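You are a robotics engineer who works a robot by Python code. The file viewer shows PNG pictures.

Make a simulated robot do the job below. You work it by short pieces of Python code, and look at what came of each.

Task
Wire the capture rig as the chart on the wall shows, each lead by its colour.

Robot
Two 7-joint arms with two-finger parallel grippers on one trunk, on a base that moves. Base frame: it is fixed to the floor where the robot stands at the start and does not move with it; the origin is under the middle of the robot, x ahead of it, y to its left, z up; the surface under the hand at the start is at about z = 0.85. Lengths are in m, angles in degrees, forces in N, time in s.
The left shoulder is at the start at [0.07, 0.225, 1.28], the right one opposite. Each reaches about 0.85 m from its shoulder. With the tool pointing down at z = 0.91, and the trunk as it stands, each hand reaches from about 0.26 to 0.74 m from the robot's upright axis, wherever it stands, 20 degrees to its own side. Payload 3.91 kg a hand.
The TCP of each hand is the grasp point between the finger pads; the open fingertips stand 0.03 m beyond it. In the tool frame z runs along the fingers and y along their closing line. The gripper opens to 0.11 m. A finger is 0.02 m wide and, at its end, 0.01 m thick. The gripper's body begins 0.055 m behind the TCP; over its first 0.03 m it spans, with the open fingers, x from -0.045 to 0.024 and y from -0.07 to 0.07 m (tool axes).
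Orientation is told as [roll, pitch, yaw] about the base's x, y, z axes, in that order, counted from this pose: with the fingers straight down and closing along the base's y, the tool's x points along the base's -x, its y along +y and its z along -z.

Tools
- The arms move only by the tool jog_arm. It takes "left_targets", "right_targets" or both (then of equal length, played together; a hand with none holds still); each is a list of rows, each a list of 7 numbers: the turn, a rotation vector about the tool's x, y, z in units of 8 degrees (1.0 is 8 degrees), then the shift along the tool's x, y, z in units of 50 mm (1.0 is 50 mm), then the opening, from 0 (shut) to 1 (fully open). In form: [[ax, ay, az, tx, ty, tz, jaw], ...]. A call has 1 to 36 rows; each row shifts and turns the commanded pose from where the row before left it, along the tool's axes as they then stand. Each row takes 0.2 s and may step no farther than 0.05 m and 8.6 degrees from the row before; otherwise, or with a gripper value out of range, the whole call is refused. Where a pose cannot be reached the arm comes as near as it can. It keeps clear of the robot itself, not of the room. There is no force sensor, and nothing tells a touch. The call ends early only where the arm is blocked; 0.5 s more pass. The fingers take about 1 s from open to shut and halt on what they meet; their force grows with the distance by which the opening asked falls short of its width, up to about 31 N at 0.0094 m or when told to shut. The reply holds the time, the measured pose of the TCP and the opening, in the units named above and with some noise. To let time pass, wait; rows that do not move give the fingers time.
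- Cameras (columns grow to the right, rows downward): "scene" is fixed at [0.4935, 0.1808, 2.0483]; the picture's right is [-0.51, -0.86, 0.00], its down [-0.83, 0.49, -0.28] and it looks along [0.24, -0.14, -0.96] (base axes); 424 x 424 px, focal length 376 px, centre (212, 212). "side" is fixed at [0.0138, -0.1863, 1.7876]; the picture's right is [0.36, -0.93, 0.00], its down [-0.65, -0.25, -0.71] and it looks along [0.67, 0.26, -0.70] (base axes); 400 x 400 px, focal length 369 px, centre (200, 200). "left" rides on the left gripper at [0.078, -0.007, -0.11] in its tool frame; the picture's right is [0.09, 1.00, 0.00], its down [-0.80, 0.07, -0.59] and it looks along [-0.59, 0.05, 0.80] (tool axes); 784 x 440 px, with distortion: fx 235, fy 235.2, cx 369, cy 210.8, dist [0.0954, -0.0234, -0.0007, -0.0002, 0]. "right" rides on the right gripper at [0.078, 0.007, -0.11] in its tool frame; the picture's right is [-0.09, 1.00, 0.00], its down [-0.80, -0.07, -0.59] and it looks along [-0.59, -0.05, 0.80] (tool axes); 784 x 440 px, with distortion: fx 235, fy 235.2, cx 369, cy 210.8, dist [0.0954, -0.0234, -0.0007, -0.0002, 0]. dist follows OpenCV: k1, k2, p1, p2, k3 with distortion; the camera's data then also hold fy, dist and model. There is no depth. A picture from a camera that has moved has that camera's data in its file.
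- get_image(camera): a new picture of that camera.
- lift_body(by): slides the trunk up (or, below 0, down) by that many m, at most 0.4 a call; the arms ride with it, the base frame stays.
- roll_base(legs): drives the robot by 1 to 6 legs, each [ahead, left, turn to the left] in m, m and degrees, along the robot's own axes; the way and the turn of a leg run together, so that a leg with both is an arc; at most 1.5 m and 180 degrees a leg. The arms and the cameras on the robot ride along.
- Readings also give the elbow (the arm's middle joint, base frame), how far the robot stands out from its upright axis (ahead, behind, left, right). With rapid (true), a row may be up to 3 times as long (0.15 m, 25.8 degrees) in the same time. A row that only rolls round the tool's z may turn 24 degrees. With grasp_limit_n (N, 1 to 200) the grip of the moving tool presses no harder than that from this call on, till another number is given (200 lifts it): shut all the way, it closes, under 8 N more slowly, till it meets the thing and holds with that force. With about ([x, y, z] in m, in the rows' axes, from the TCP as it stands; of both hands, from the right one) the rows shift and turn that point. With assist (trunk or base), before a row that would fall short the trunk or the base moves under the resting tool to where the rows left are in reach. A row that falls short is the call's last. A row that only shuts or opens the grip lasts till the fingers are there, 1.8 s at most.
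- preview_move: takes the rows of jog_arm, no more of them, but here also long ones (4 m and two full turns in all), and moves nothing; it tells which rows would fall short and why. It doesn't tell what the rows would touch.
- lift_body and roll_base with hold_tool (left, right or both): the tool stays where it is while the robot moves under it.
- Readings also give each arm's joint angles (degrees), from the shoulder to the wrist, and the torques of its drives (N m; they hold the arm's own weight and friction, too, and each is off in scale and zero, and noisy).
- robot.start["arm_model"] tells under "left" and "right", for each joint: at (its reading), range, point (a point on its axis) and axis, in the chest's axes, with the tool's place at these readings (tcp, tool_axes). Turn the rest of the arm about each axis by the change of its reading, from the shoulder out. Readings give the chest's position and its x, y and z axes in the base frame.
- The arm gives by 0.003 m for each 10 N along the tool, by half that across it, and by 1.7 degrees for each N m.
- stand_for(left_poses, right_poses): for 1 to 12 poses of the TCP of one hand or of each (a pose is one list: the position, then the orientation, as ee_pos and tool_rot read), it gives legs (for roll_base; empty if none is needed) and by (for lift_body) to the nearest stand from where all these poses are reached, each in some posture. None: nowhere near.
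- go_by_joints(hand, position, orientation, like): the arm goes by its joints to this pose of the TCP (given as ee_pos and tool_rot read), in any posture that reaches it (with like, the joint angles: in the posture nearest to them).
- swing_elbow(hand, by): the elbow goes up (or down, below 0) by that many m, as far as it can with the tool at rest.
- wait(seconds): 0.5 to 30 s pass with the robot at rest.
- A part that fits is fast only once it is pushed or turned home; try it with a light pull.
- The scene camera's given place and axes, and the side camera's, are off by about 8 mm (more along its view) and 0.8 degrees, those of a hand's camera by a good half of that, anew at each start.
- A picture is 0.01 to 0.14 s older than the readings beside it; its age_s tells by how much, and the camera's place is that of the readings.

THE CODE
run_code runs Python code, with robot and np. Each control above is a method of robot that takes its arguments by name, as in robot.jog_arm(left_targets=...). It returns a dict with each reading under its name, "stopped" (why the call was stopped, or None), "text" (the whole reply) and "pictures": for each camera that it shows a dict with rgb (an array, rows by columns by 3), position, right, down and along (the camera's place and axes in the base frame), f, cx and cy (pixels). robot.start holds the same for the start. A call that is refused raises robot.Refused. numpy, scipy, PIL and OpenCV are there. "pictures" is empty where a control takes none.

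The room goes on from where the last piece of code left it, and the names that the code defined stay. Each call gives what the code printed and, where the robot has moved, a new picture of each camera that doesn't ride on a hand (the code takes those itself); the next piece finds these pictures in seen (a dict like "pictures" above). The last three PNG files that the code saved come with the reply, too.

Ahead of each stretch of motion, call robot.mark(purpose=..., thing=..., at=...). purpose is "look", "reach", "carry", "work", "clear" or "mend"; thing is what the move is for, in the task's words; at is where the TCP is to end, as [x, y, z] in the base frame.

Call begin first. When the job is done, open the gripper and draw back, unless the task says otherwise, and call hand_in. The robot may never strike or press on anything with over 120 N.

Request:
begin()

```text
The code runs in /workdir/runs/start0.
clock: 0.0
left_ee_pos: [0.407, 0.2739, 1.1941]
left_tool_rot: [-0.1, 0.0, 0.0]
left_grip_width: 0.11
left_joint angles: [-15.6, 135.4, 32.3, 118.6, -73.5, 41.6, 144.5]
left_joint torques: [7.16, 4.31, 6.37, -3.26, -0.01, 0.07, 0.08]
left_elbow: [0.1463, 0.4288, 1.4865]
right_ee_pos: [0.5418, -0.19, 1.1958]
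right_tool_rot: [0.0, -0.1, 0.0]
right_grip_width: 0.11
right_joint angles: [132.2, 25.9, -123.9, 82.0, -83.7, 38.4, 136.8]
right_joint torques: [12.85, -0.33, 5.11, -4.87, -0.05, 0.03, -0.03]
right_elbow: [0.2832, -0.3381, 1.4587]
trunk travel left (down, up): [-0.775, 0.165]
robot x, y, heading: [-0.0012, 0.0006, 0.3]
stands out: [0.594, 0.265, 0.509, 0.421]
chest position: [0.0045, -0.0003, 1.2798]
chest axes: [[1.0, 0.0, -0.0039], [0.0, 1.0, -0.0005], [0.0039, 0.0005, 1.0]]
at 0 s; pictures: scene, side
```

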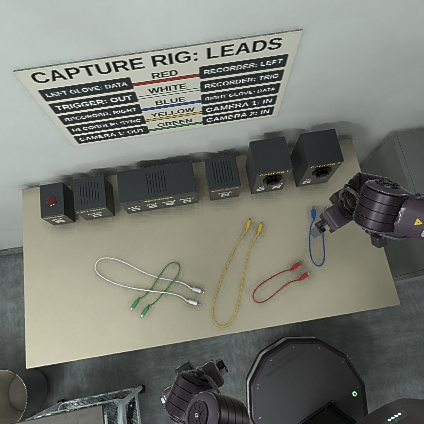

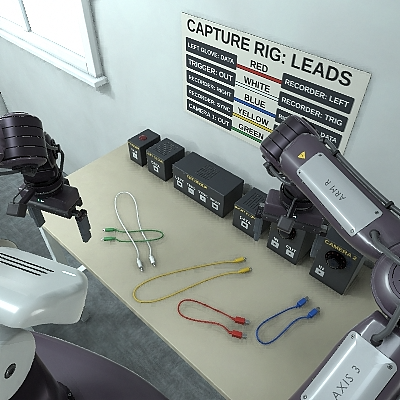

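```python
from PIL import Image
import cv2, os, json
print(robot.start.keys())
print(robot.start['arm_model'])
P = robot.start['pictures']
for k in P:
    print(k, {a:b for a,b in P[k].items() if a!='rgb'})
    Image.fromarray(P[k]['rgb']).resize((P[k]['rgb'].shape[1]*3,P[k]['rgb'].shape[0]*3),Image.LANCZOS).save(f'{k}_big.png')
L = robot.get_image(camera='left'); R = robot.get_image(camera='right')
print(L.keys()); print(L['text'])
l=L['pictures']['left']; r=R['pictures']['right']
print({a:b for a,b in l.items() if a!='rgb'})
Image.fromarray(np.vstack([l['rgb'],r['rgb']])).resize((1568,1760),Image.LANCZOS).save('hands.png')
```

```text
dict_keys(['stopped', 'text', 'clock', 'left_ee_pos', 'left_tool_rot', 'left_grip_width', 'left_joint angles', 'left_joint torques', 'left_elbow', 'right_ee_pos', 'right_tool_rot', 'right_grip_width', 'right_joint angles', 'right_joint torques', 'right_elbow', 'trunk travel left (down, up)', 'robot x, y, heading', 'stands out', 'chest position', 'chest axes', 'pictures', 'arm_model'])
{'left': {'at': [-15.65, 135.4, 32.35, 118.56, -73.51, 41.62, 144.45], 'range': [[-66.0, 170.0], [-23.0, 147.0], [-147.0, 147.0], [2.0, 144.0], [-84.0, 84.0], [-115.0, 115.0], [-172.0, 172.0]], 'point': [[0.065, 0.1544, 0.0005], [0.065, 0.2244, 0.0006], [0.0821, 0.2875, 0.0624], [0.1401, 0.4273, 0.2093], [0.3553, 0.245, 0.1635], [0.3962, 0.274, 0.1077], [0.3966, 0.274, 0.0527]], 'axis': [[0.0, -1.0, -0.0005], [0.964, 0.0001, -0.266], [-0.1894, -0.7018, -0.6868], [0.358, 0.6019, -0.7138], [-0.6034, -0.4342, -0.6688], [-0.5816, 0.8135, -0.0034], [-0.007, -0.0008, 1.0]], 'slides': [False, False, False, False, False, False, False], 'tcp': [0.3975, 0.2741, -0.0823], 'tool_axes': [[-1.0, -0.0003, -0.007], [-0.0003, 1.0, 0.0008], [0.007, 0.0008, -1.0]]}, 'right':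 {'at': [132.22, 25.91, -123.91, 81.97, -83.73, 38.35, 136.78], 'range': [[-66.0, 170.0], [-23.0, 147.0], [-147.0, 147.0], [2.0, 144.0], [-84.0, 84.0], [-115.0, 115.0], [-172.0, 172.0]], 'point': [[0.065, -0.1556, 0.0004], [0.065, -0.2256, 0.0003], [0.1248, -0.265, 0.0549], [0.277, -0.3419, 0.179], [0.4966, -0.1594, 0.1687], [0.5309, -0.1912, 0.1101], [0.5313, -0.1912, 0.0551]], 'axis': [[0.0, -1.0, -0.0005], [0.6748, 0.0004, -0.738], [0.6638, -0.4373, 0.6068], [-0.3801, 0.5015, 0.7772], [0.5672, -0.5373, 0.6241], [0.6847, 0.7288, 0.0051], [0.0069, 0.0005, -1.0]], 'slides': [False, False, False, False, False, False, False], 'tcp': [0.5322, -0.1911, -0.0799], 'tool_axes': [[-1.0, -0.0002, -0.0069], [-0.0002, 1.0, 0.0005], [0.0069, 0.0005, -1.0]]}}
scene {'position': array([0.4935, 0.1808, 2.0483]), 'right': array([-0.5107, -0.8598,  0.    ]), 'down': array([-0.8266,  0.4909, -0.2752]), 'along': array([ 0.2366, -0.1405, -0.9614]), 'f': 376.5, 'cx': 212.0, 'cy': 212.0, 'age_s': 0.08}
right {'position': array([ 0.464 , -0.1823,  1.3053]), 'right': array([ 8.87e-02,  9.96e-01, -7.00e-04]), 'down': array([ 0.8015, -0.071 ,  0.5937]), 'along': array([ 0.5913, -0.0533, -0.8047]), 'f': 235.0, 'cx': 369.0, 'cy': 210.8, 'fy': 235.2, 'dist': array([ 0.0954, -0.0234, -0.0007, -0.0002,  0.    ]), 'model': 'radial', 'age_s': 0.071}
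left {'position': array([0.3287, 0.2676, 1.3029]), 'right': array([-8.790e-02,  9.961e-01,  6.000e-04]), 'down': array([0.8022, 0.0704, 0.5928]), 'along': array([ 0.5905,  0.0526, -0.8053]), 'f': 235.0, 'cx': 369.0, 'cy': 210.8, 'fy': 235.2, 'dist': array([ 0.0954, -0.0234, -0.0007, -0.0002,  0.    ]), 'model': 'radial', 'age_s': 0.087}
side {'position': array([ 0.0138, -0.1863,  1.7876]), 'right': array([ 0.3571, -0.9341,  0.    ]), 'down': array([-0.6534, -0.2498, -0.7146]), 'along': array([ 0.6675,  0.2552, -0.6995]), 'f': 368.9, 'cx': 200.0, 'cy': 200.0, 'age_s': 0.1}
dict_keys(['stopped', 'text', 'taken', 'pictures'])
taken
{'position': array([0.3287, 0.2676, 1.3029]), 'right': array([-8.790e-02,  9.961e-01,  6.000e-04]), 'down': array([0.8022, 0.0704, 0.5928]), 'along': array([ 0.5905,  0.0526, -0.8053]), 'f': 235.0, 'cx': 369.0, 'cy': 210.8, 'fy': 235.2, 'dist': array([ 0.0954, -0.0234, -0.0007, -0.0002,  0.    ]), 'model': 'radial', 'age_s': 0.087}
at 0 s; pictures: scene_big.png, side_big.png, hands.png
```

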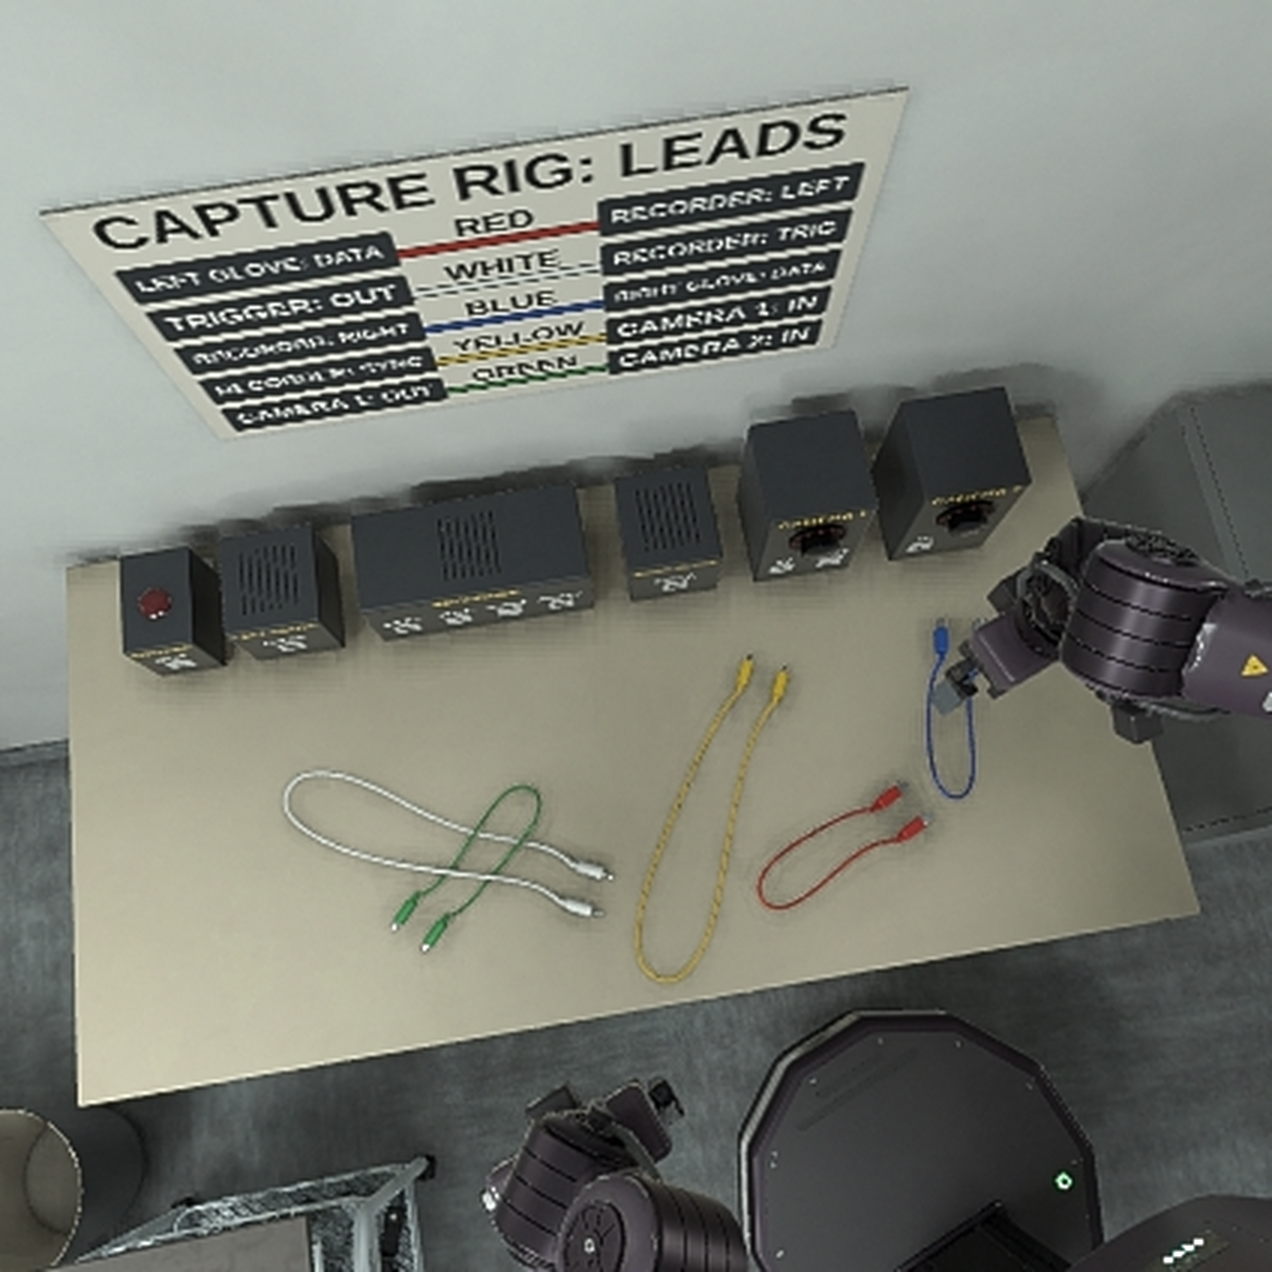

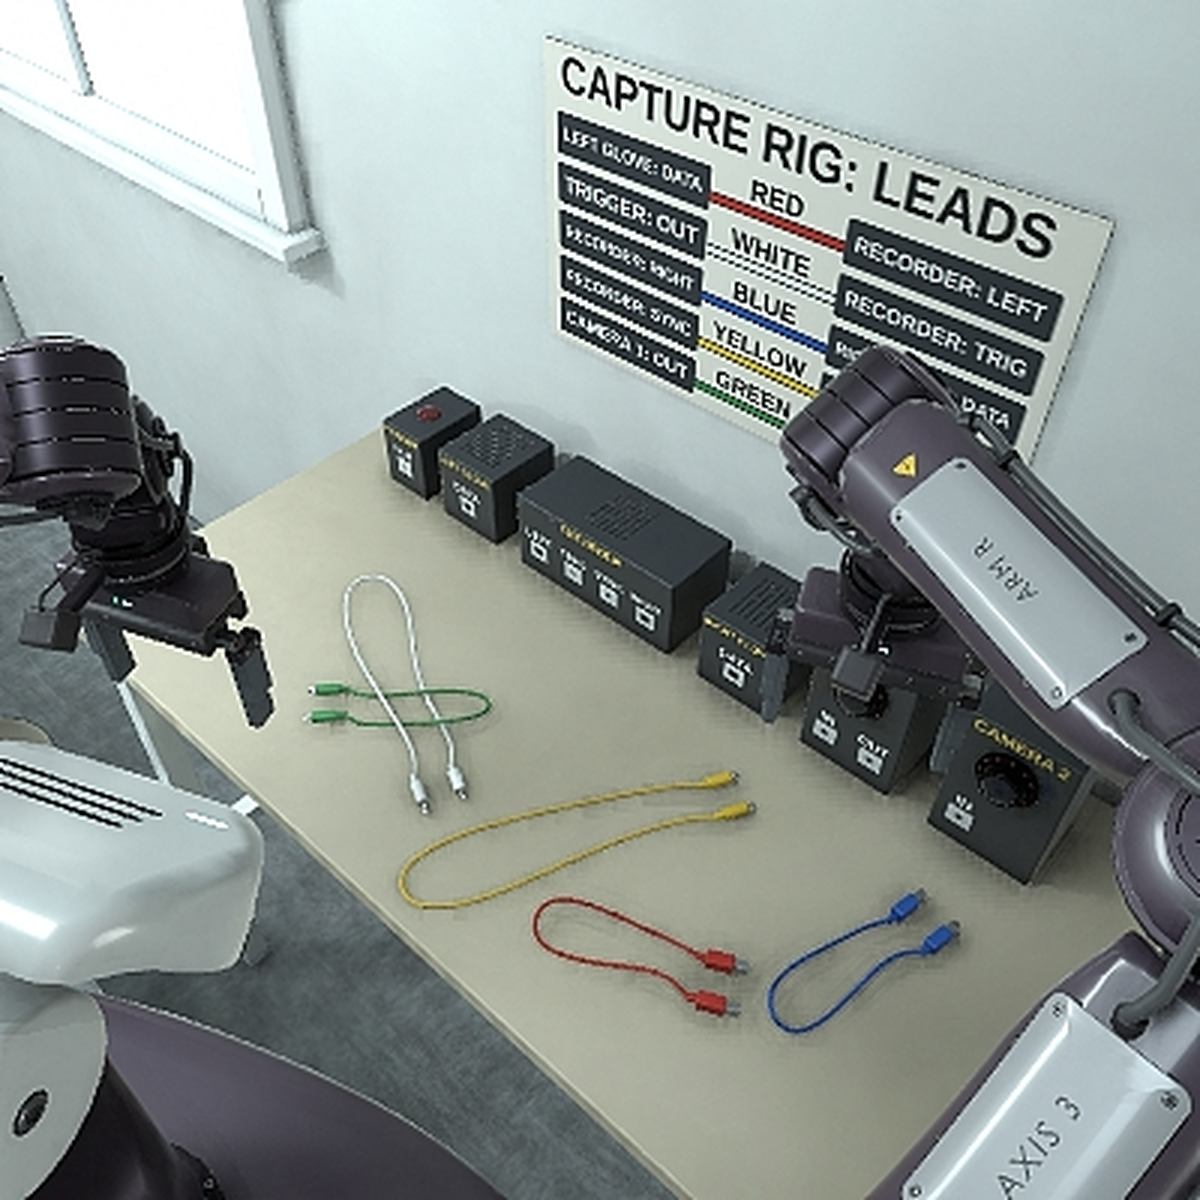

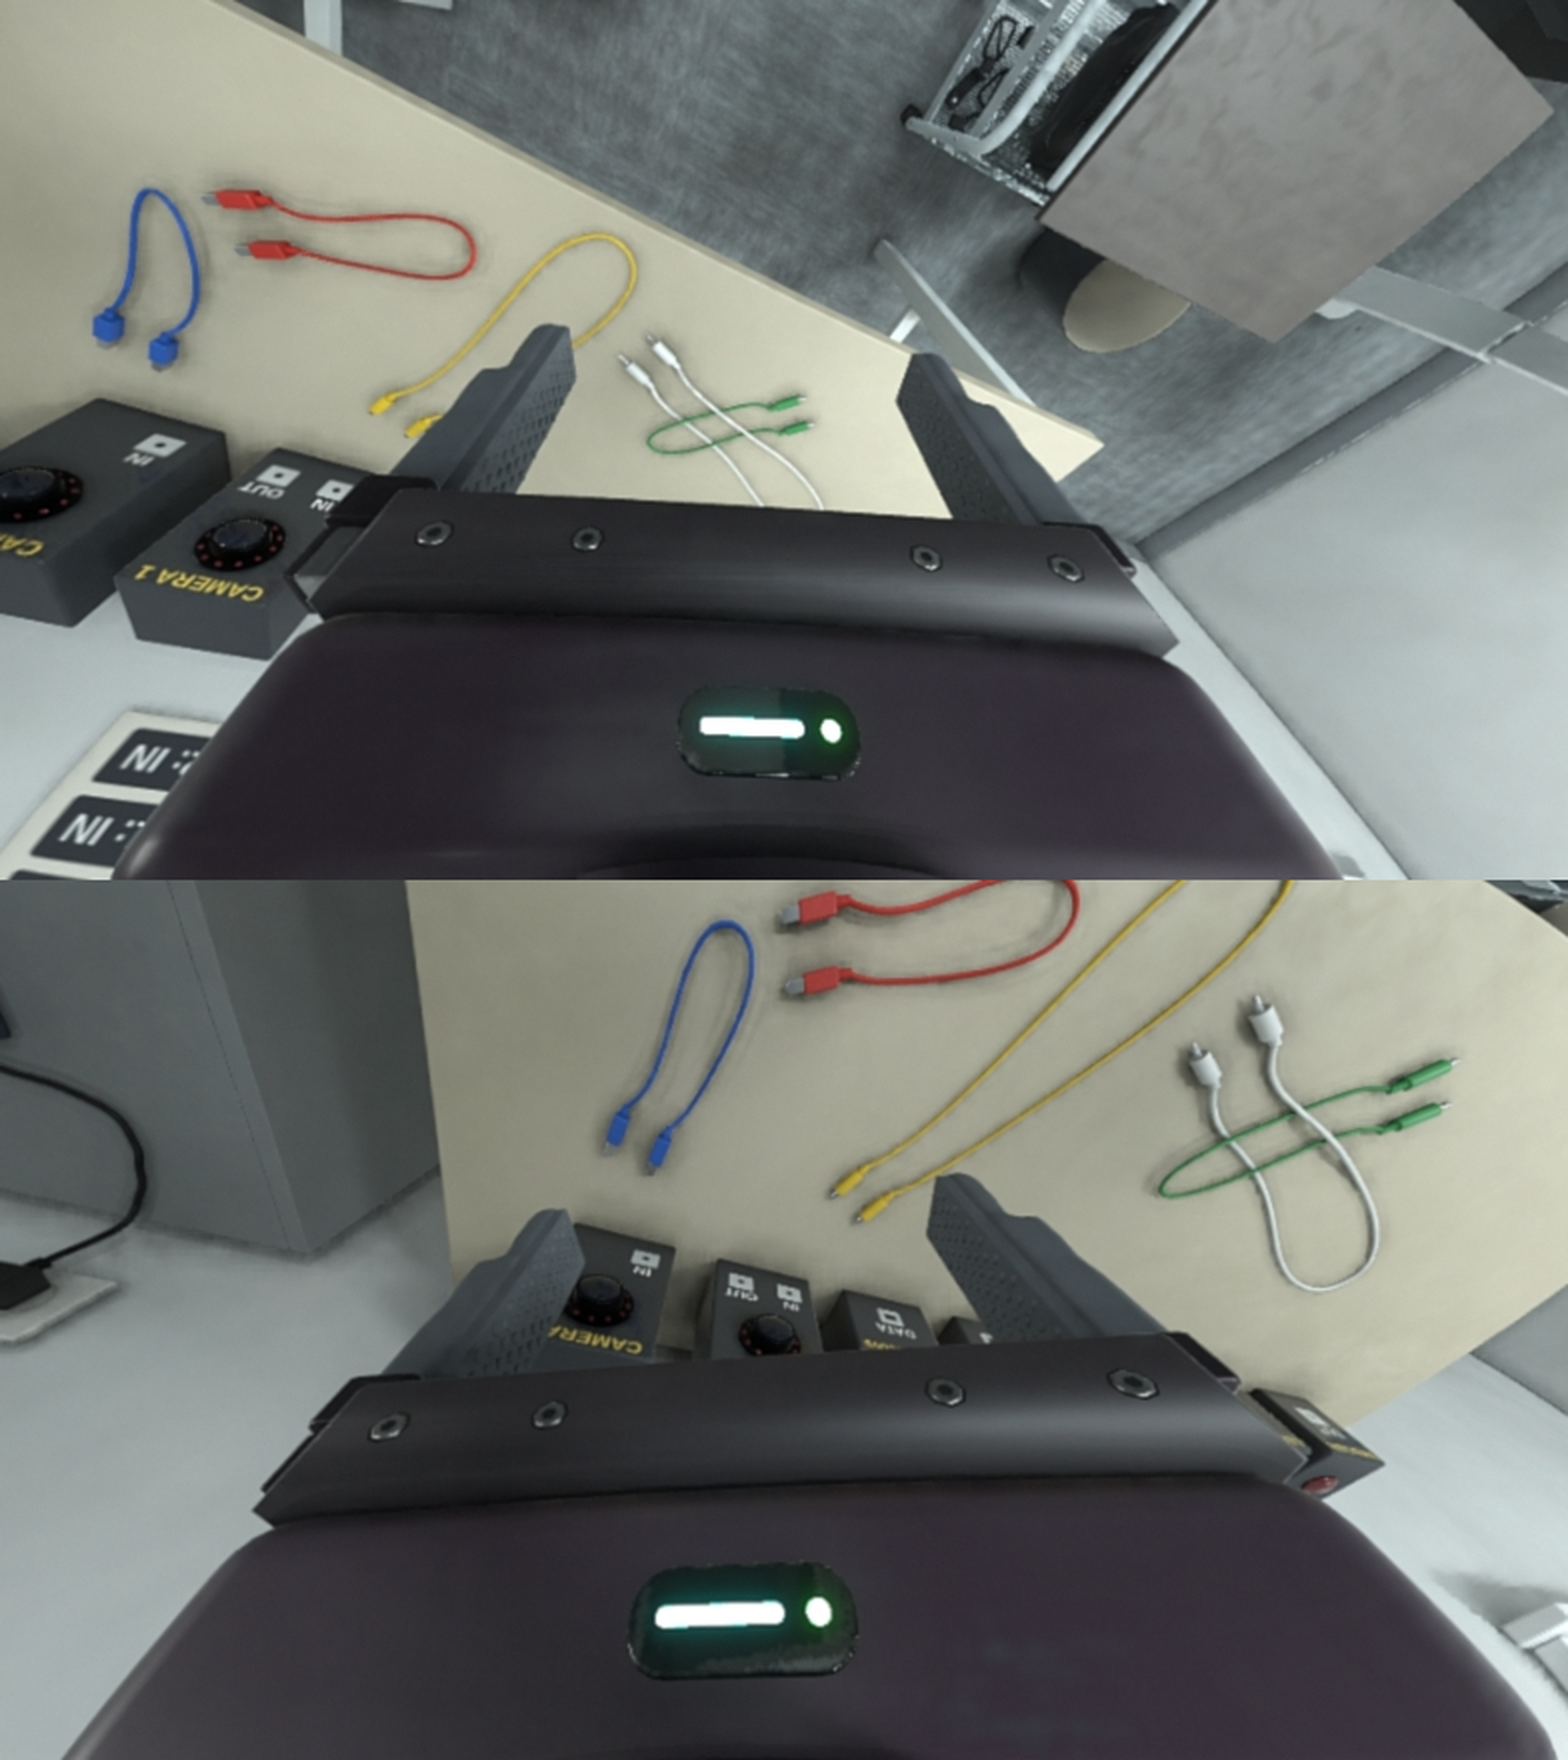

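```python
from scipy.spatial.transform import Rotation as Rot
from scipy.optimize import least_squares
np.set_printoptions(precision=4, suppress=True, linewidth=160)
def grab(cam,n=6):
    acc=None
    for i in range(n):
        p=robot.get_image(camera=cam)['pictures'][cam]
        acc=p['rgb'].astype(np.float32) if acc is None else acc+p['rgb']
    p=dict(p); p['rgb']=np.clip(acc/n+0.5,0,255).astype(np.uint8); p['f32']=acc/n
    return p
def camR(p):
    M=np.array([p['right'],p['down'],p['along']],float).T
    U,_,Vt=np.linalg.svd(M); return U@Vt
def camK(p):
    return np.array([[p['f'],0,p['cx']],[0,p.get('fy',p['f']),p['cy']],[0,0,1.]]), np.array(p.get('dist',np.zeros(5)),float)
def proj(p,X):
    X=np.atleast_2d(np.array(X,float)); K,d=camK(p)
    Xc=(X-p['position'])@camR(p)
    uv,_=cv2.projectPoints(Xc.reshape(-1,1,3),np.zeros(3),np.zeros(3),K,d)
    return uv.reshape(-1,2)
def ray(p,uv):
    K,d=camK(p)
    n=cv2.undistortPointsIter(np.array(uv,float).reshape(-1,1,2),K,d,None,None,(3,50,1e-9)).reshape(-1,2)
    v=np.c_[n,np.ones(len(n))]@camR(p).T
    return v/np.linalg.norm(v,axis=1,keepdims=True)
def onz(p,uv,z):
    v=ray(p,uv); t=(z-p['position'][2])/v[:,2]
    return p['position']+v*t[:,None]
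def tri(obs):
    A=np.zeros((3,3)); b=np.zeros(3)
    for p,uv in obs:
        v=ray(p,uv)[0]; M=np.eye(3)-np.outer(v,v); A+=M; b+=M@p['position']
    X=np.linalg.solve(A,b)
    return X,[np.round(proj(p,X)[0]-uv,1) for p,uv in obs]
from PIL import ImageDraw
def crop(p,box,s=8,name=None,grid=10,pts=None,gamma=1.0):
    x0,y0,x1,y1=[int(round(b)) for b in box]
    src=p['rgb'] if isinstance(p,dict) else p
    if gamma!=1: src=(255*(src/255.)**gamma).astype(np.uint8)
    im=Image.fromarray(src).crop((x0,y0,x1,y1)).resize(((x1-x0)*s,(y1-y0)*s),Image.BICUBIC)
    d=ImageDraw.Draw(im)
    if grid:
        for x in range((x0//grid+1)*grid,x1,grid):
            X=(x-x0+.5)*s; d.line([X,0,X,8],fill=(255,0,255)); d.text((X+2,8),str(x),fill=(255,0,255))
        for y in range((y0//grid+1)*grid,y1,grid):
            Y=(y-y0+.5)*s; d.line([0,Y,8,Y],fill=(255,0,255)); d.text((10,Y-5),str(y),fill=(255,0,255))
    if pts is not None:
        for u,v in pts:
            X=(u-x0+.5)*s;Y=(v-y0+.5)*s; d.ellipse([X-2,Y-2,X+2,Y+2],outline=(0,255,255))
    if name: im.save(name)
    return im
S0={c:grab(c,10) for c in ['scene','side','left','right']}
crop(S0['side'],(120,120,370,300),6,'a.png',20)
crop(S0['scene'],(30,120,350,240),5,'b.png',20)
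crop(S0['right'],(280,0,750,220),4,'c.png',20)
```

```text
at 0 s; pictures: a.png, b.png, c.png
```

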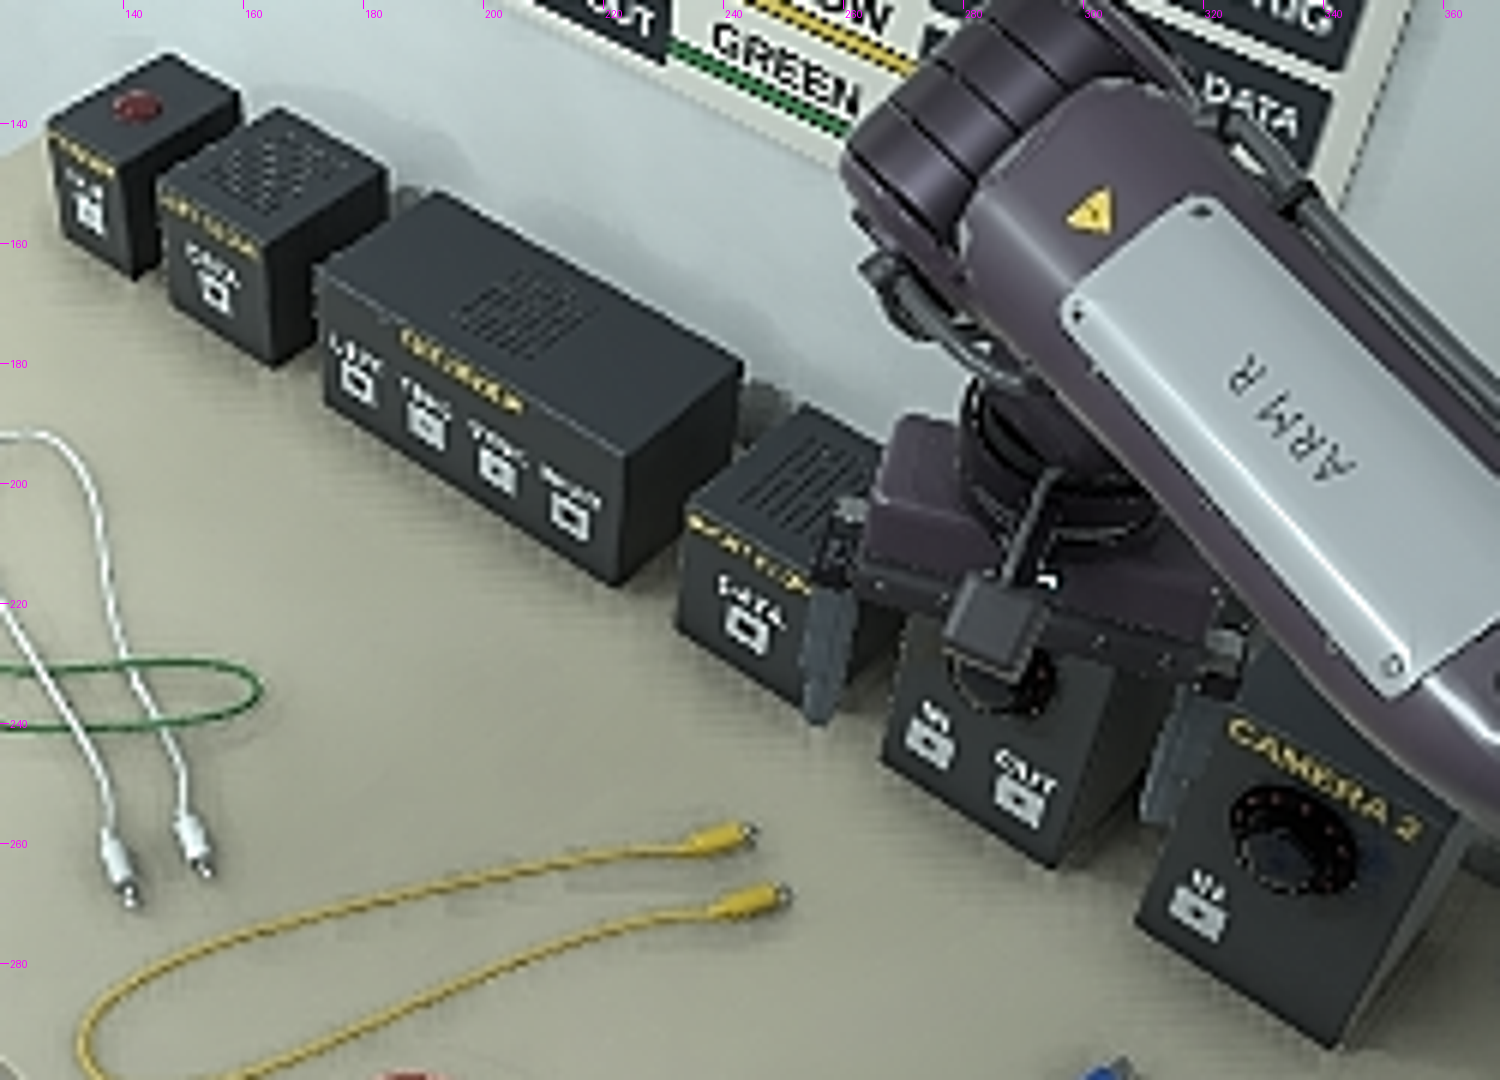

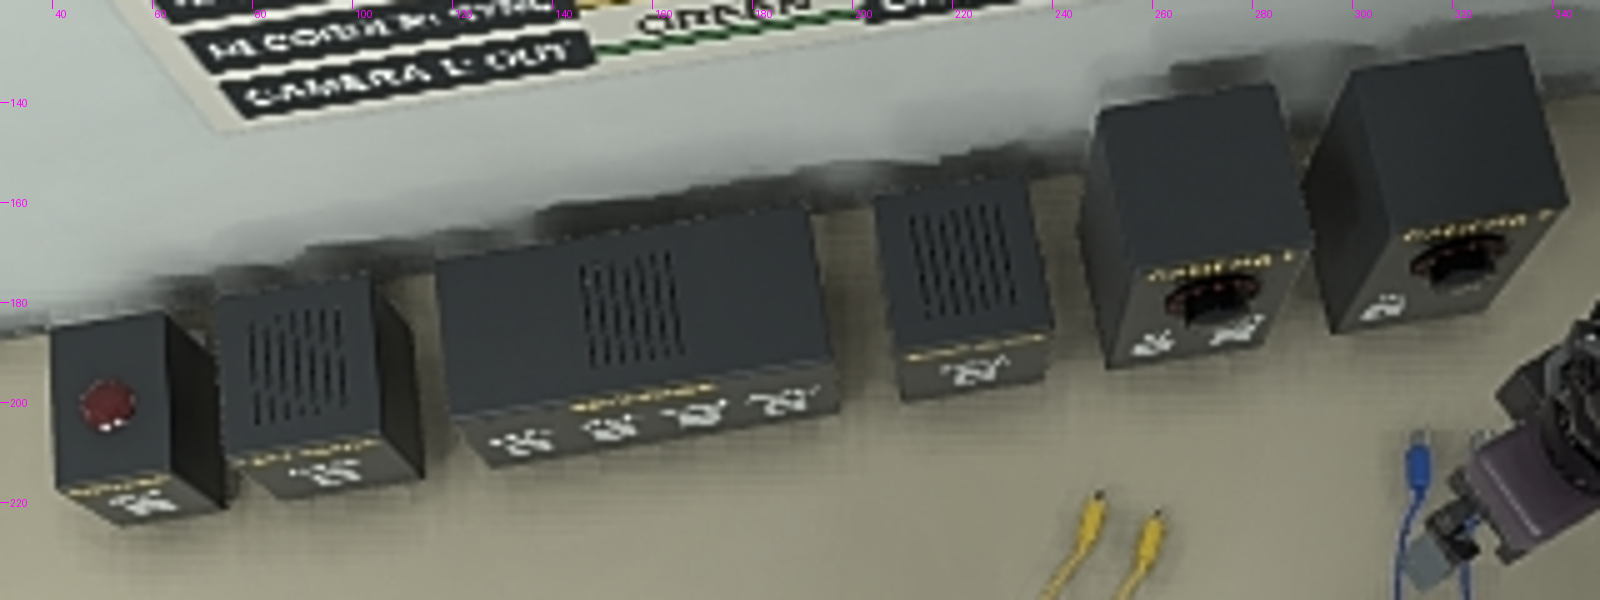

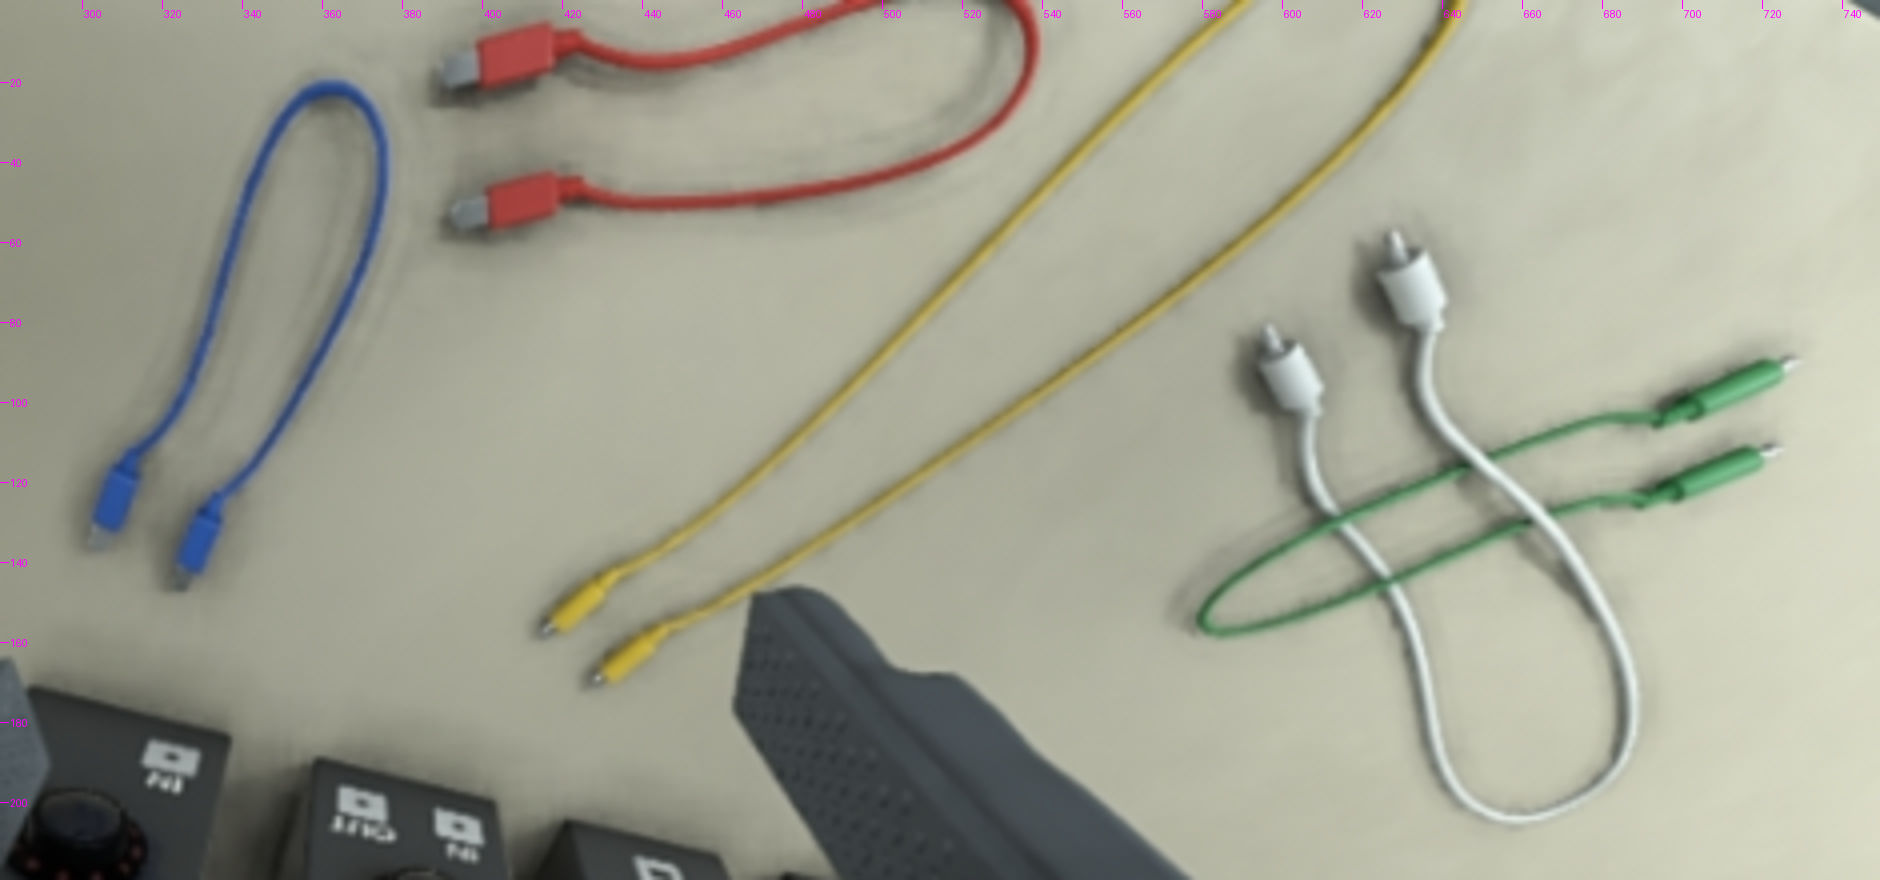

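```python
def A(X,Y): return (X/6+119.5,Y/6+119.5)
def B(X,Y): return (X/5+29.5,Y/5+119.5)
def C(X,Y): return (X/4+279.5,Y/4-0.5)
def big(X,Y): return (X/3-0.5,Y/3-0.5)
def hl(X,Y): return (X/2-.5,Y/2-.5)
sc,sd,lf,rt=S0['scene'],S0['side'],S0['left'],S0['right']
obs={
 'trigBR':[(sd,A(134,279)),(sc,B(228,507))],
 'trigTR':[(sd,A(125,160)),(sc,B(170,468))],
 'trigTL':[(sd,A(47,118)),(sc,B(56,487))],
 'lgBR':[(sd,A(273,368)),(sc,B(426,477))],
 'recBL':[(sd,A(324,402)),(sc,B(490,467))],
 'recBR':[(sd,A(617,587)),(sc,B(840,411))],
 'recTR':[(sd,A(626,455)),(sc,B(833,356))],
 'recTRb':[(sd,A(744,362)),(sc,B(807,206))],
 'recTLb':[(sd,A(437,191)),(sc,B(436,261))],
 'rgBL':[(sd,A(675,626)),(sc,B(901,402)),(rt,C(718,854))],
 'c1BL':[(sd,A(881,758)),(sc,B(1107,369)),(rt,C(496,800))],
 'c1BR':[(sd,A(1053,869)),(sc,B(1263,345)),(rt,C(317,758)),(lf,hl(279,449))],
 'c2BL':[(sd,A(1135,921)),(sc,B(1334,335)),(rt,C(231,736)),(lf,hl(225,433))],
 'c2BR':[(sd,A(1334,1050)),(sc,B(1489,311)),(rt,C(31,686)),(lf,hl(101,398))],
 'c2TR':[(sd,A(1459,812)),(sc,B(1568,200))],
 'c2in':[(sd,A(1198,917)),(rt,C(171,758)),(lf,hl(159,446))],
 'c1out':[(sd,A(1019,802)),(rt,C(363,803)),(lf,hl(278,476))],
 'c1in':[(sd,A(930,746)),(rt,C(459,826))],
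 'y1':[(sd,big(720,778)),(sc,big(745,672)),(rt,C(626,661))],
 'y2':[(sd,big(735,810)),(sc,big(781,684)),(rt,C(577,605)),(lf,hl(382,405))],
 'r1':[(sd,big(720,961)),(sc,big(889,797)),(rt,C(523,200)),(lf,hl(268,249))],
 'r2':[(sd,big(711,1003)),(sc,big(912,829)),(rt,C(516,55)),(lf,hl(238,199))],
 'b1':[(sd,big(905,907)),(sc,big(941,640)),(rt,C(197,542)),(lf,hl(163,349))],
 'b2':[(sd,big(939,939)),(rt,C(114,500)),(lf,hl(109,324))],
 'w1':[(sd,big(457,781)),(sc,big(592,871)),(rt,C(1291,375)),(lf,hl(636,372))],
 'w2':[(sd,big(420,795)),(sc,big(580,908)),(rt,C(1412,289)),(lf,hl(664,353))],
 'g1':[(sd,big(327,689)),(sc,big(405,911)),(rt,C(1722,471)),(lf,hl(796,428))],
 'g2':[(sd,big(324,717)),(sc,big(435,933)),(rt,C(1740,385)),(lf,hl(788,403))],
}
for k,o in obs.items():
    X,e=tri(o); print(k,X,[list(a) for a in e])
```

```text
trigBR [0.9681 0.4074 0.8932] [[np.float64(2.4), np.float64(-0.6)], [np.float64(-1.3), np.float64(2.7)]]
trigTR [0.9717 0.4074 0.9829] [[np.float64(1.8), np.float64(-0.4)], [np.float64(-1.0), np.float64(2.0)]]
trigTL [0.9933 0.4709 0.9843] [[np.float64(2.2), np.float64(-0.5)], [np.float64(-1.3), np.float64(2.7)]]
lgBR [0.923  0.2902 0.8915] [[np.float64(2.2), np.float64(-0.6)], [np.float64(-1.1), np.float64(2.4)]]
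recBL [0.9106 0.2517 0.8862] [[np.float64(2.0), np.float64(-0.6)], [np.float64(-1.0), np.float64(2.2)]]
recBR [0.8299 0.039  0.8844] [[np.float64(1.9), np.float64(-0.6)], [np.float64(-0.9), np.float64(1.8)]]
recTR [0.8321 0.0386 0.9847] [[np.float64(2.2), np.float64(-0.7)], [np.float64(-1.1), np.float64(2.2)]]
recTRb [0.9252 0.0025 0.9843] [[np.float64(1.6), np.float64(-0.6)], [np.float64(-0.9), np.float64(1.7)]]
recTLb [1.0056 0.2148 0.9882] [[np.float64(2.0), np.float64(-0.6)], [np.float64(-1.1), np.float64(2.2)]]
rgBL [ 0.8199 -0.0004  0.8668] [[np.float64(2.3), np.float64(1.6)], [np.float64(-1.0), np.float64(1.9)], [np.float64(1.6), np.float64(2.9)]]
c1BL [ 0.7684 -0.1289  0.8696] [[np.float64(2.3), np.float64(1.4)], [np.float64(-0.7), np.float64(2.0)], [np.float64(1.4), np.float64(3.1)]]
c1BR [ 0.7346 -0.2262  0.8628] [[np.float64(2.2), np.float64(1.6)], [np.float64(-2.0), np.float64(1.6)], [np.float64(1.5), np.float64(2.4)], [np.float64(-2.6), np.float64(-0.1)]]
c2BL [ 0.7161 -0.2703  0.8638] [[np.float64(2.4), np.float64(2.0)], [np.float64(-2.0), np.float64(1.7)], [np.float64(1.7), np.float64(2.4)], [np.float64(-3.0), np.float64(0.4)]]
c2BR [ 0.6788 -0.3689  0.8621] [[np.float64(2.3), np.float64(1.7)], [np.float64(-2.5), np.float64(1.5)], [np.float64(1.4), np.float64(2.3)], [np.float64(-4.5), np.float64(-0.3)]]
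c2TR [ 0.6804 -0.3655  1.0518] [[np.float64(1.0), np.float64(-0.3)], [np.float64(-0.5), np.float64(0.7)]]
c2in [ 0.7034 -0.2914  0.9004] [[np.float64(1.4), np.float64(1.0)], [np.float64(3.3), np.float64(1.5)], [np.float64(-1.7), np.float64(-0.7)]]
c1out [ 0.7395 -0.1988  0.8999] [[np.float64(1.3), np.float64(1.5)], [np.float64(2.8), np.float64(1.6)], [np.float64(-0.6), np.float64(-0.2)]]
c1in [ 0.7251 -0.1522  0.9427] [[np.float64(1.8), np.float64(1.0)], [np.float64(3.0), np.float64(0.5)]]
y1 [ 0.686  -0.0652  0.8757] [[np.float64(2.4), np.float64(1.3)], [np.float64(-0.5), np.float64(1.9)], [np.float64(2.0), np.float64(2.9)]]
y2 [ 0.6574 -0.0897  0.8691] [[np.float64(2.5), np.float64(1.7)], [np.float64(-1.5), np.float64(2.0)], [np.float64(1.9), np.float64(3.0)], [np.float64(-1.8), np.float64(-0.0)]]
r1 [ 0.4973 -0.1207  0.8731] [[np.float64(2.5), np.float64(1.2)], [np.float64(-1.2), np.float64(2.1)], [np.float64(2.0), np.float64(4.1)], [np.float64(-2.9), np.float64(-0.6)]]
r2 [ 0.4581 -0.1239  0.8726] [[np.float64(2.4), np.float64(0.9)], [np.float64(-1.0), np.float64(1.8)], [np.float64(2.4), np.float64(4.9)], [np.float64(-3.3), np.float64(-1.5)]]
b1 [ 0.6105 -0.266   0.8686] [[np.float64(2.7), np.float64(1.8)], [np.float64(-1.4), np.float64(1.8)], [np.float64(2.6), np.float64(2.7)], [np.float64(-3.0), np.float64(0.5)]]
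b2 [ 0.5875 -0.2965  0.8685] [[np.float64(1.3), np.float64(1.9)], [np.float64(4.1), np.float64(1.7)], [np.float64(-2.6), np.float64(0.3)]]
w1 [0.5887 0.1818 0.8736] [[np.float64(2.4), np.float64(1.4)], [np.float64(-1.0), np.float64(2.3)], [np.float64(2.1), np.float64(2.7)], [np.float64(-0.4), np.float64(0.5)]]
w2 [0.563  0.2107 0.8723] [[np.float64(2.3), np.float64(0.8)], [np.float64(-1.0), np.float64(2.4)], [np.float64(1.4), np.float64(2.7)], [np.float64(-0.5), np.float64(-0.2)]]
g1 [0.6462 0.3635 0.8776] [[np.float64(3.0), np.float64(1.5)], [np.float64(-0.4), np.float64(3.5)], [np.float64(0.3), np.float64(3.8)], [np.float64(1.1), np.float64(1.4)]]
g2 [0.612  0.3479 0.8772] [[np.float64(2.7), np.float64(1.2)], [np.float64(-0.5), np.float64(3.5)], [np.float64(0.2), np.float64(4.1)], [np.float64(0.6), np.float64(0.9)]]
at 0 s; pictures: none, as the robot has not moved
```

```python
def corrected(p,dx):
    R=camR(p)@Rot.from_rotvec(dx[3:]).as_matrix()
    q=dict(p); q['position']=p['position']+camR(p)@dx[:3]; q['right'],q['down'],q['along']=R.T
    return q
cams={'scene':sc,'side':sd,'left':lf,'right':rt}; cn=list(cams)
def cname(p): return [k for k in cams if cams[k] is p][0]
keys=list(obs); X0=np.array([tri(obs[k])[0] for k in keys])
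floorpts=['trigBR','lgBR','recBL','recBR','rgBL','c1BL','c1BR','c2BL','c2BR']
sig={'scene':[.005,.005,.008,.008,.008,.008],'side':[.005,.005,.008,.008,.008,.008],'left':[.003]*3+[.005]*3,'right':[.003]*3+[.005]*3}
def res(x):
    cc={k:corrected(cams[k],x[6*i:6*i+6]) for i,k in enumerate(cn)}
    zt=x[24]; X=x[25:].reshape(-1,3); r=[]
    for i,k in enumerate(cn): r+=list(x[6*i:6*i+6]/sig[k])
    for j,k in enumerate(keys):
        for p,uv in obs[k]: r+=list((proj(cc[cname(p)],X[j])[0]-uv)/0.5)
        if k in floorpts: r.append((X[j,2]-zt)/0.001)
        if len(k)==2: r.append((X[j,2]-zt-0.006)/0.002)
    r.append((zt-0.85)/0.01)
    return np.array(r)
sol=least_squares(res,np.r_[np.zeros(24),0.86,X0.ravel()],loss='soft_l1')
print(sol.cost,sol.x[:24].reshape(4,6),sol.x[24])
DX={k:sol.x[6*i:6*i+6].copy() for i,k in enumerate(cn)}; ZT=sol.x[24]
PT={k:sol.x[25:].reshape(-1,3)[j] for j,k in enumerate(keys)}
F=np.array([PT[k][:2] for k in floorpts]); c=F.mean(0); _,_,Vt=np.linalg.svd(F-c); ev=Vt[0]*np.sign(Vt[0][1])
PSI=np.degrees(np.arctan2(-ev[0],ev[1])); print('psi',PSI)
RT=Rot.from_euler('z',PSI,degrees=True).as_matrix()
def T(X): return np.array(X)@RT      # base -> table (u ahead, v left)
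def W(U): return np.array(U)@RT.T
for k in keys: print(k,PT[k],T(PT[k]))
def ortho(p,z,ur=(0.2,0.95),vr=(-0.35,1.0),res=0.001):
    us=np.arange(ur[1],ur[0],-res); vs=np.arange(vr[1],vr[0],-res)
    V,U=np.meshgrid(vs,us); X=W(np.c_[U.ravel(),V.ravel(),np.full(U.size,z)])
    Xc=(X-p['position'])@camR(p); K,d=camK(p)
    x=Xc[:,0]/Xc[:,2]; y=Xc[:,1]/Xc[:,2]; r2=x*x+y*y
    k=1+d[0]*r2+d[1]*r2*r2
    xd=x*k+2*d[2]*x*y+d[3]*(r2+2*x*x); yd=y*k+d[2]*(r2+2*y*y)+2*d[3]*x*y
    mx=(K[0,0]*xd+K[0,2]); my=(K[1,1]*yd+K[1,2]); bad=(Xc[:,2]<=0)|(r2>3.5); mx[bad]=-10
    im=cv2.remap(p['rgb'],mx.reshape(U.shape).astype(np.float32),my.reshape(U.shape).astype(np.float32),cv2.INTER_CUBIC)
    im=Image.fromarray(im); d_=ImageDraw.Draw(im)
    st=0.05 if res>0.0004 else 0.01
    for v in np.arange(np.ceil(vr[0]/st)*st,vr[1],st):
        X_=(vr[1]-v)/res; d_.line([X_,0,X_,8],fill=(255,0,255)); d_.text((X_+2,8),f'{v:.2f}',fill=(255,0,255))
    for u in np.arange(np.ceil(ur[0]/st)*st,ur[1],st):
        Y=(ur[1]-u)/res; d_.line([0,Y,8,Y],fill=(255,0,255)); d_.text((10,Y-5),f'{u:.2f}',fill=(255,0,255))
    return im
ortho(corrected(sc,DX['scene']),ZT+0.004).save('a.png')
ortho(corrected(rt,DX['right']),ZT+0.004).save('b.png')
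ortho(corrected(sc,DX['scene']),0.0,(-0.3,1.0),(-0.6,1.5),0.002).save('c.png')
```

```text
29.877428003556645 [[ 0.0013 -0.0003 -0.0029 -0.0024 -0.0024 -0.0047]
 [ 0.0032 -0.001   0.0032 -0.0085  0.0085 -0.0029]
 [ 0.0007 -0.0007 -0.0023  0.     -0.0064  0.    ]
 [ 0.0007 -0.0004  0.0033 -0.0109 -0.008  -0.0013]] 0.8590092034509467
psi -21.079387548728203
trigBR [0.9852 0.4117 0.8591] [0.7712 0.7385 0.8591]
trigTR [0.987  0.412  0.9537] [0.7728 0.7394 0.9537]
trigTL [1.0105 0.4771 0.9533] [0.7712 0.8086 0.9533]
lgBR [0.9381 0.291  0.8592] [0.7707 0.609  0.8592]
recBL [0.9227 0.2507 0.8589] [0.7707 0.5658 0.8589]
recBR [0.8399 0.0333 0.8591] [0.7718 0.3332 0.8591]
recTR [0.8414 0.0331 0.9633] [0.7732 0.3335 0.9633]
recTRb [ 0.9372 -0.0036  0.9612] [0.8758 0.3337 0.9612]
recTLb [1.0218 0.2138 0.9604] [0.8766 0.567  0.9604]
rgBL [ 0.8242 -0.0061  0.8587] [0.7712 0.2907 0.8587]
c1BL [ 0.7742 -0.1351  0.8589] [0.771  0.1524 0.8589]
c1BR [ 0.7371 -0.2331  0.8589] [0.7716 0.0476 0.8589]
c2BL [ 0.7187 -0.2779  0.8593] [ 0.7705 -0.0008  0.8593]
c2BR [ 0.6811 -0.3763  0.8586] [ 0.7709 -0.1061  0.8586]
c2TR [ 0.6863 -0.3767  1.038 ] [ 0.7759 -0.1047  1.038 ]
c2in [ 0.7065 -0.3014  0.8981] [ 0.7676 -0.0272  0.8981]
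c1out [ 0.7423 -0.2081  0.8976] [0.7674 0.0728 0.8976]
c1in [ 0.7728 -0.158   0.8821] [0.7779 0.1305 0.8821]
y1 [ 0.6909 -0.0707  0.8647] [0.6701 0.1825 0.8647]
y2 [ 0.6596 -0.0961  0.8642] [0.6501 0.1475 0.8642]
r1 [ 0.4985 -0.1272  0.8673] [0.5109 0.0606 0.8673]
r2 [ 0.4591 -0.1304  0.8669] [0.4752 0.0435 0.8669]
b1 [ 0.6118 -0.2735  0.8649] [ 0.6692 -0.0351  0.8649]
b2 [ 0.5902 -0.307   0.8645] [ 0.6612 -0.0742  0.8645]
w1 [0.5928 0.1774 0.864 ] [0.4893 0.3787 0.864 ]
w2 [0.5672 0.2069 0.863 ] [0.4548 0.397  0.863 ]
g1 [0.6502 0.3618 0.8667] [0.4766 0.5714 0.8667]
g2 [0.6158 0.346  0.8664] [0.4501 0.5443 0.8664]
at 0 s; pictures: a.png, b.png, c.png
```

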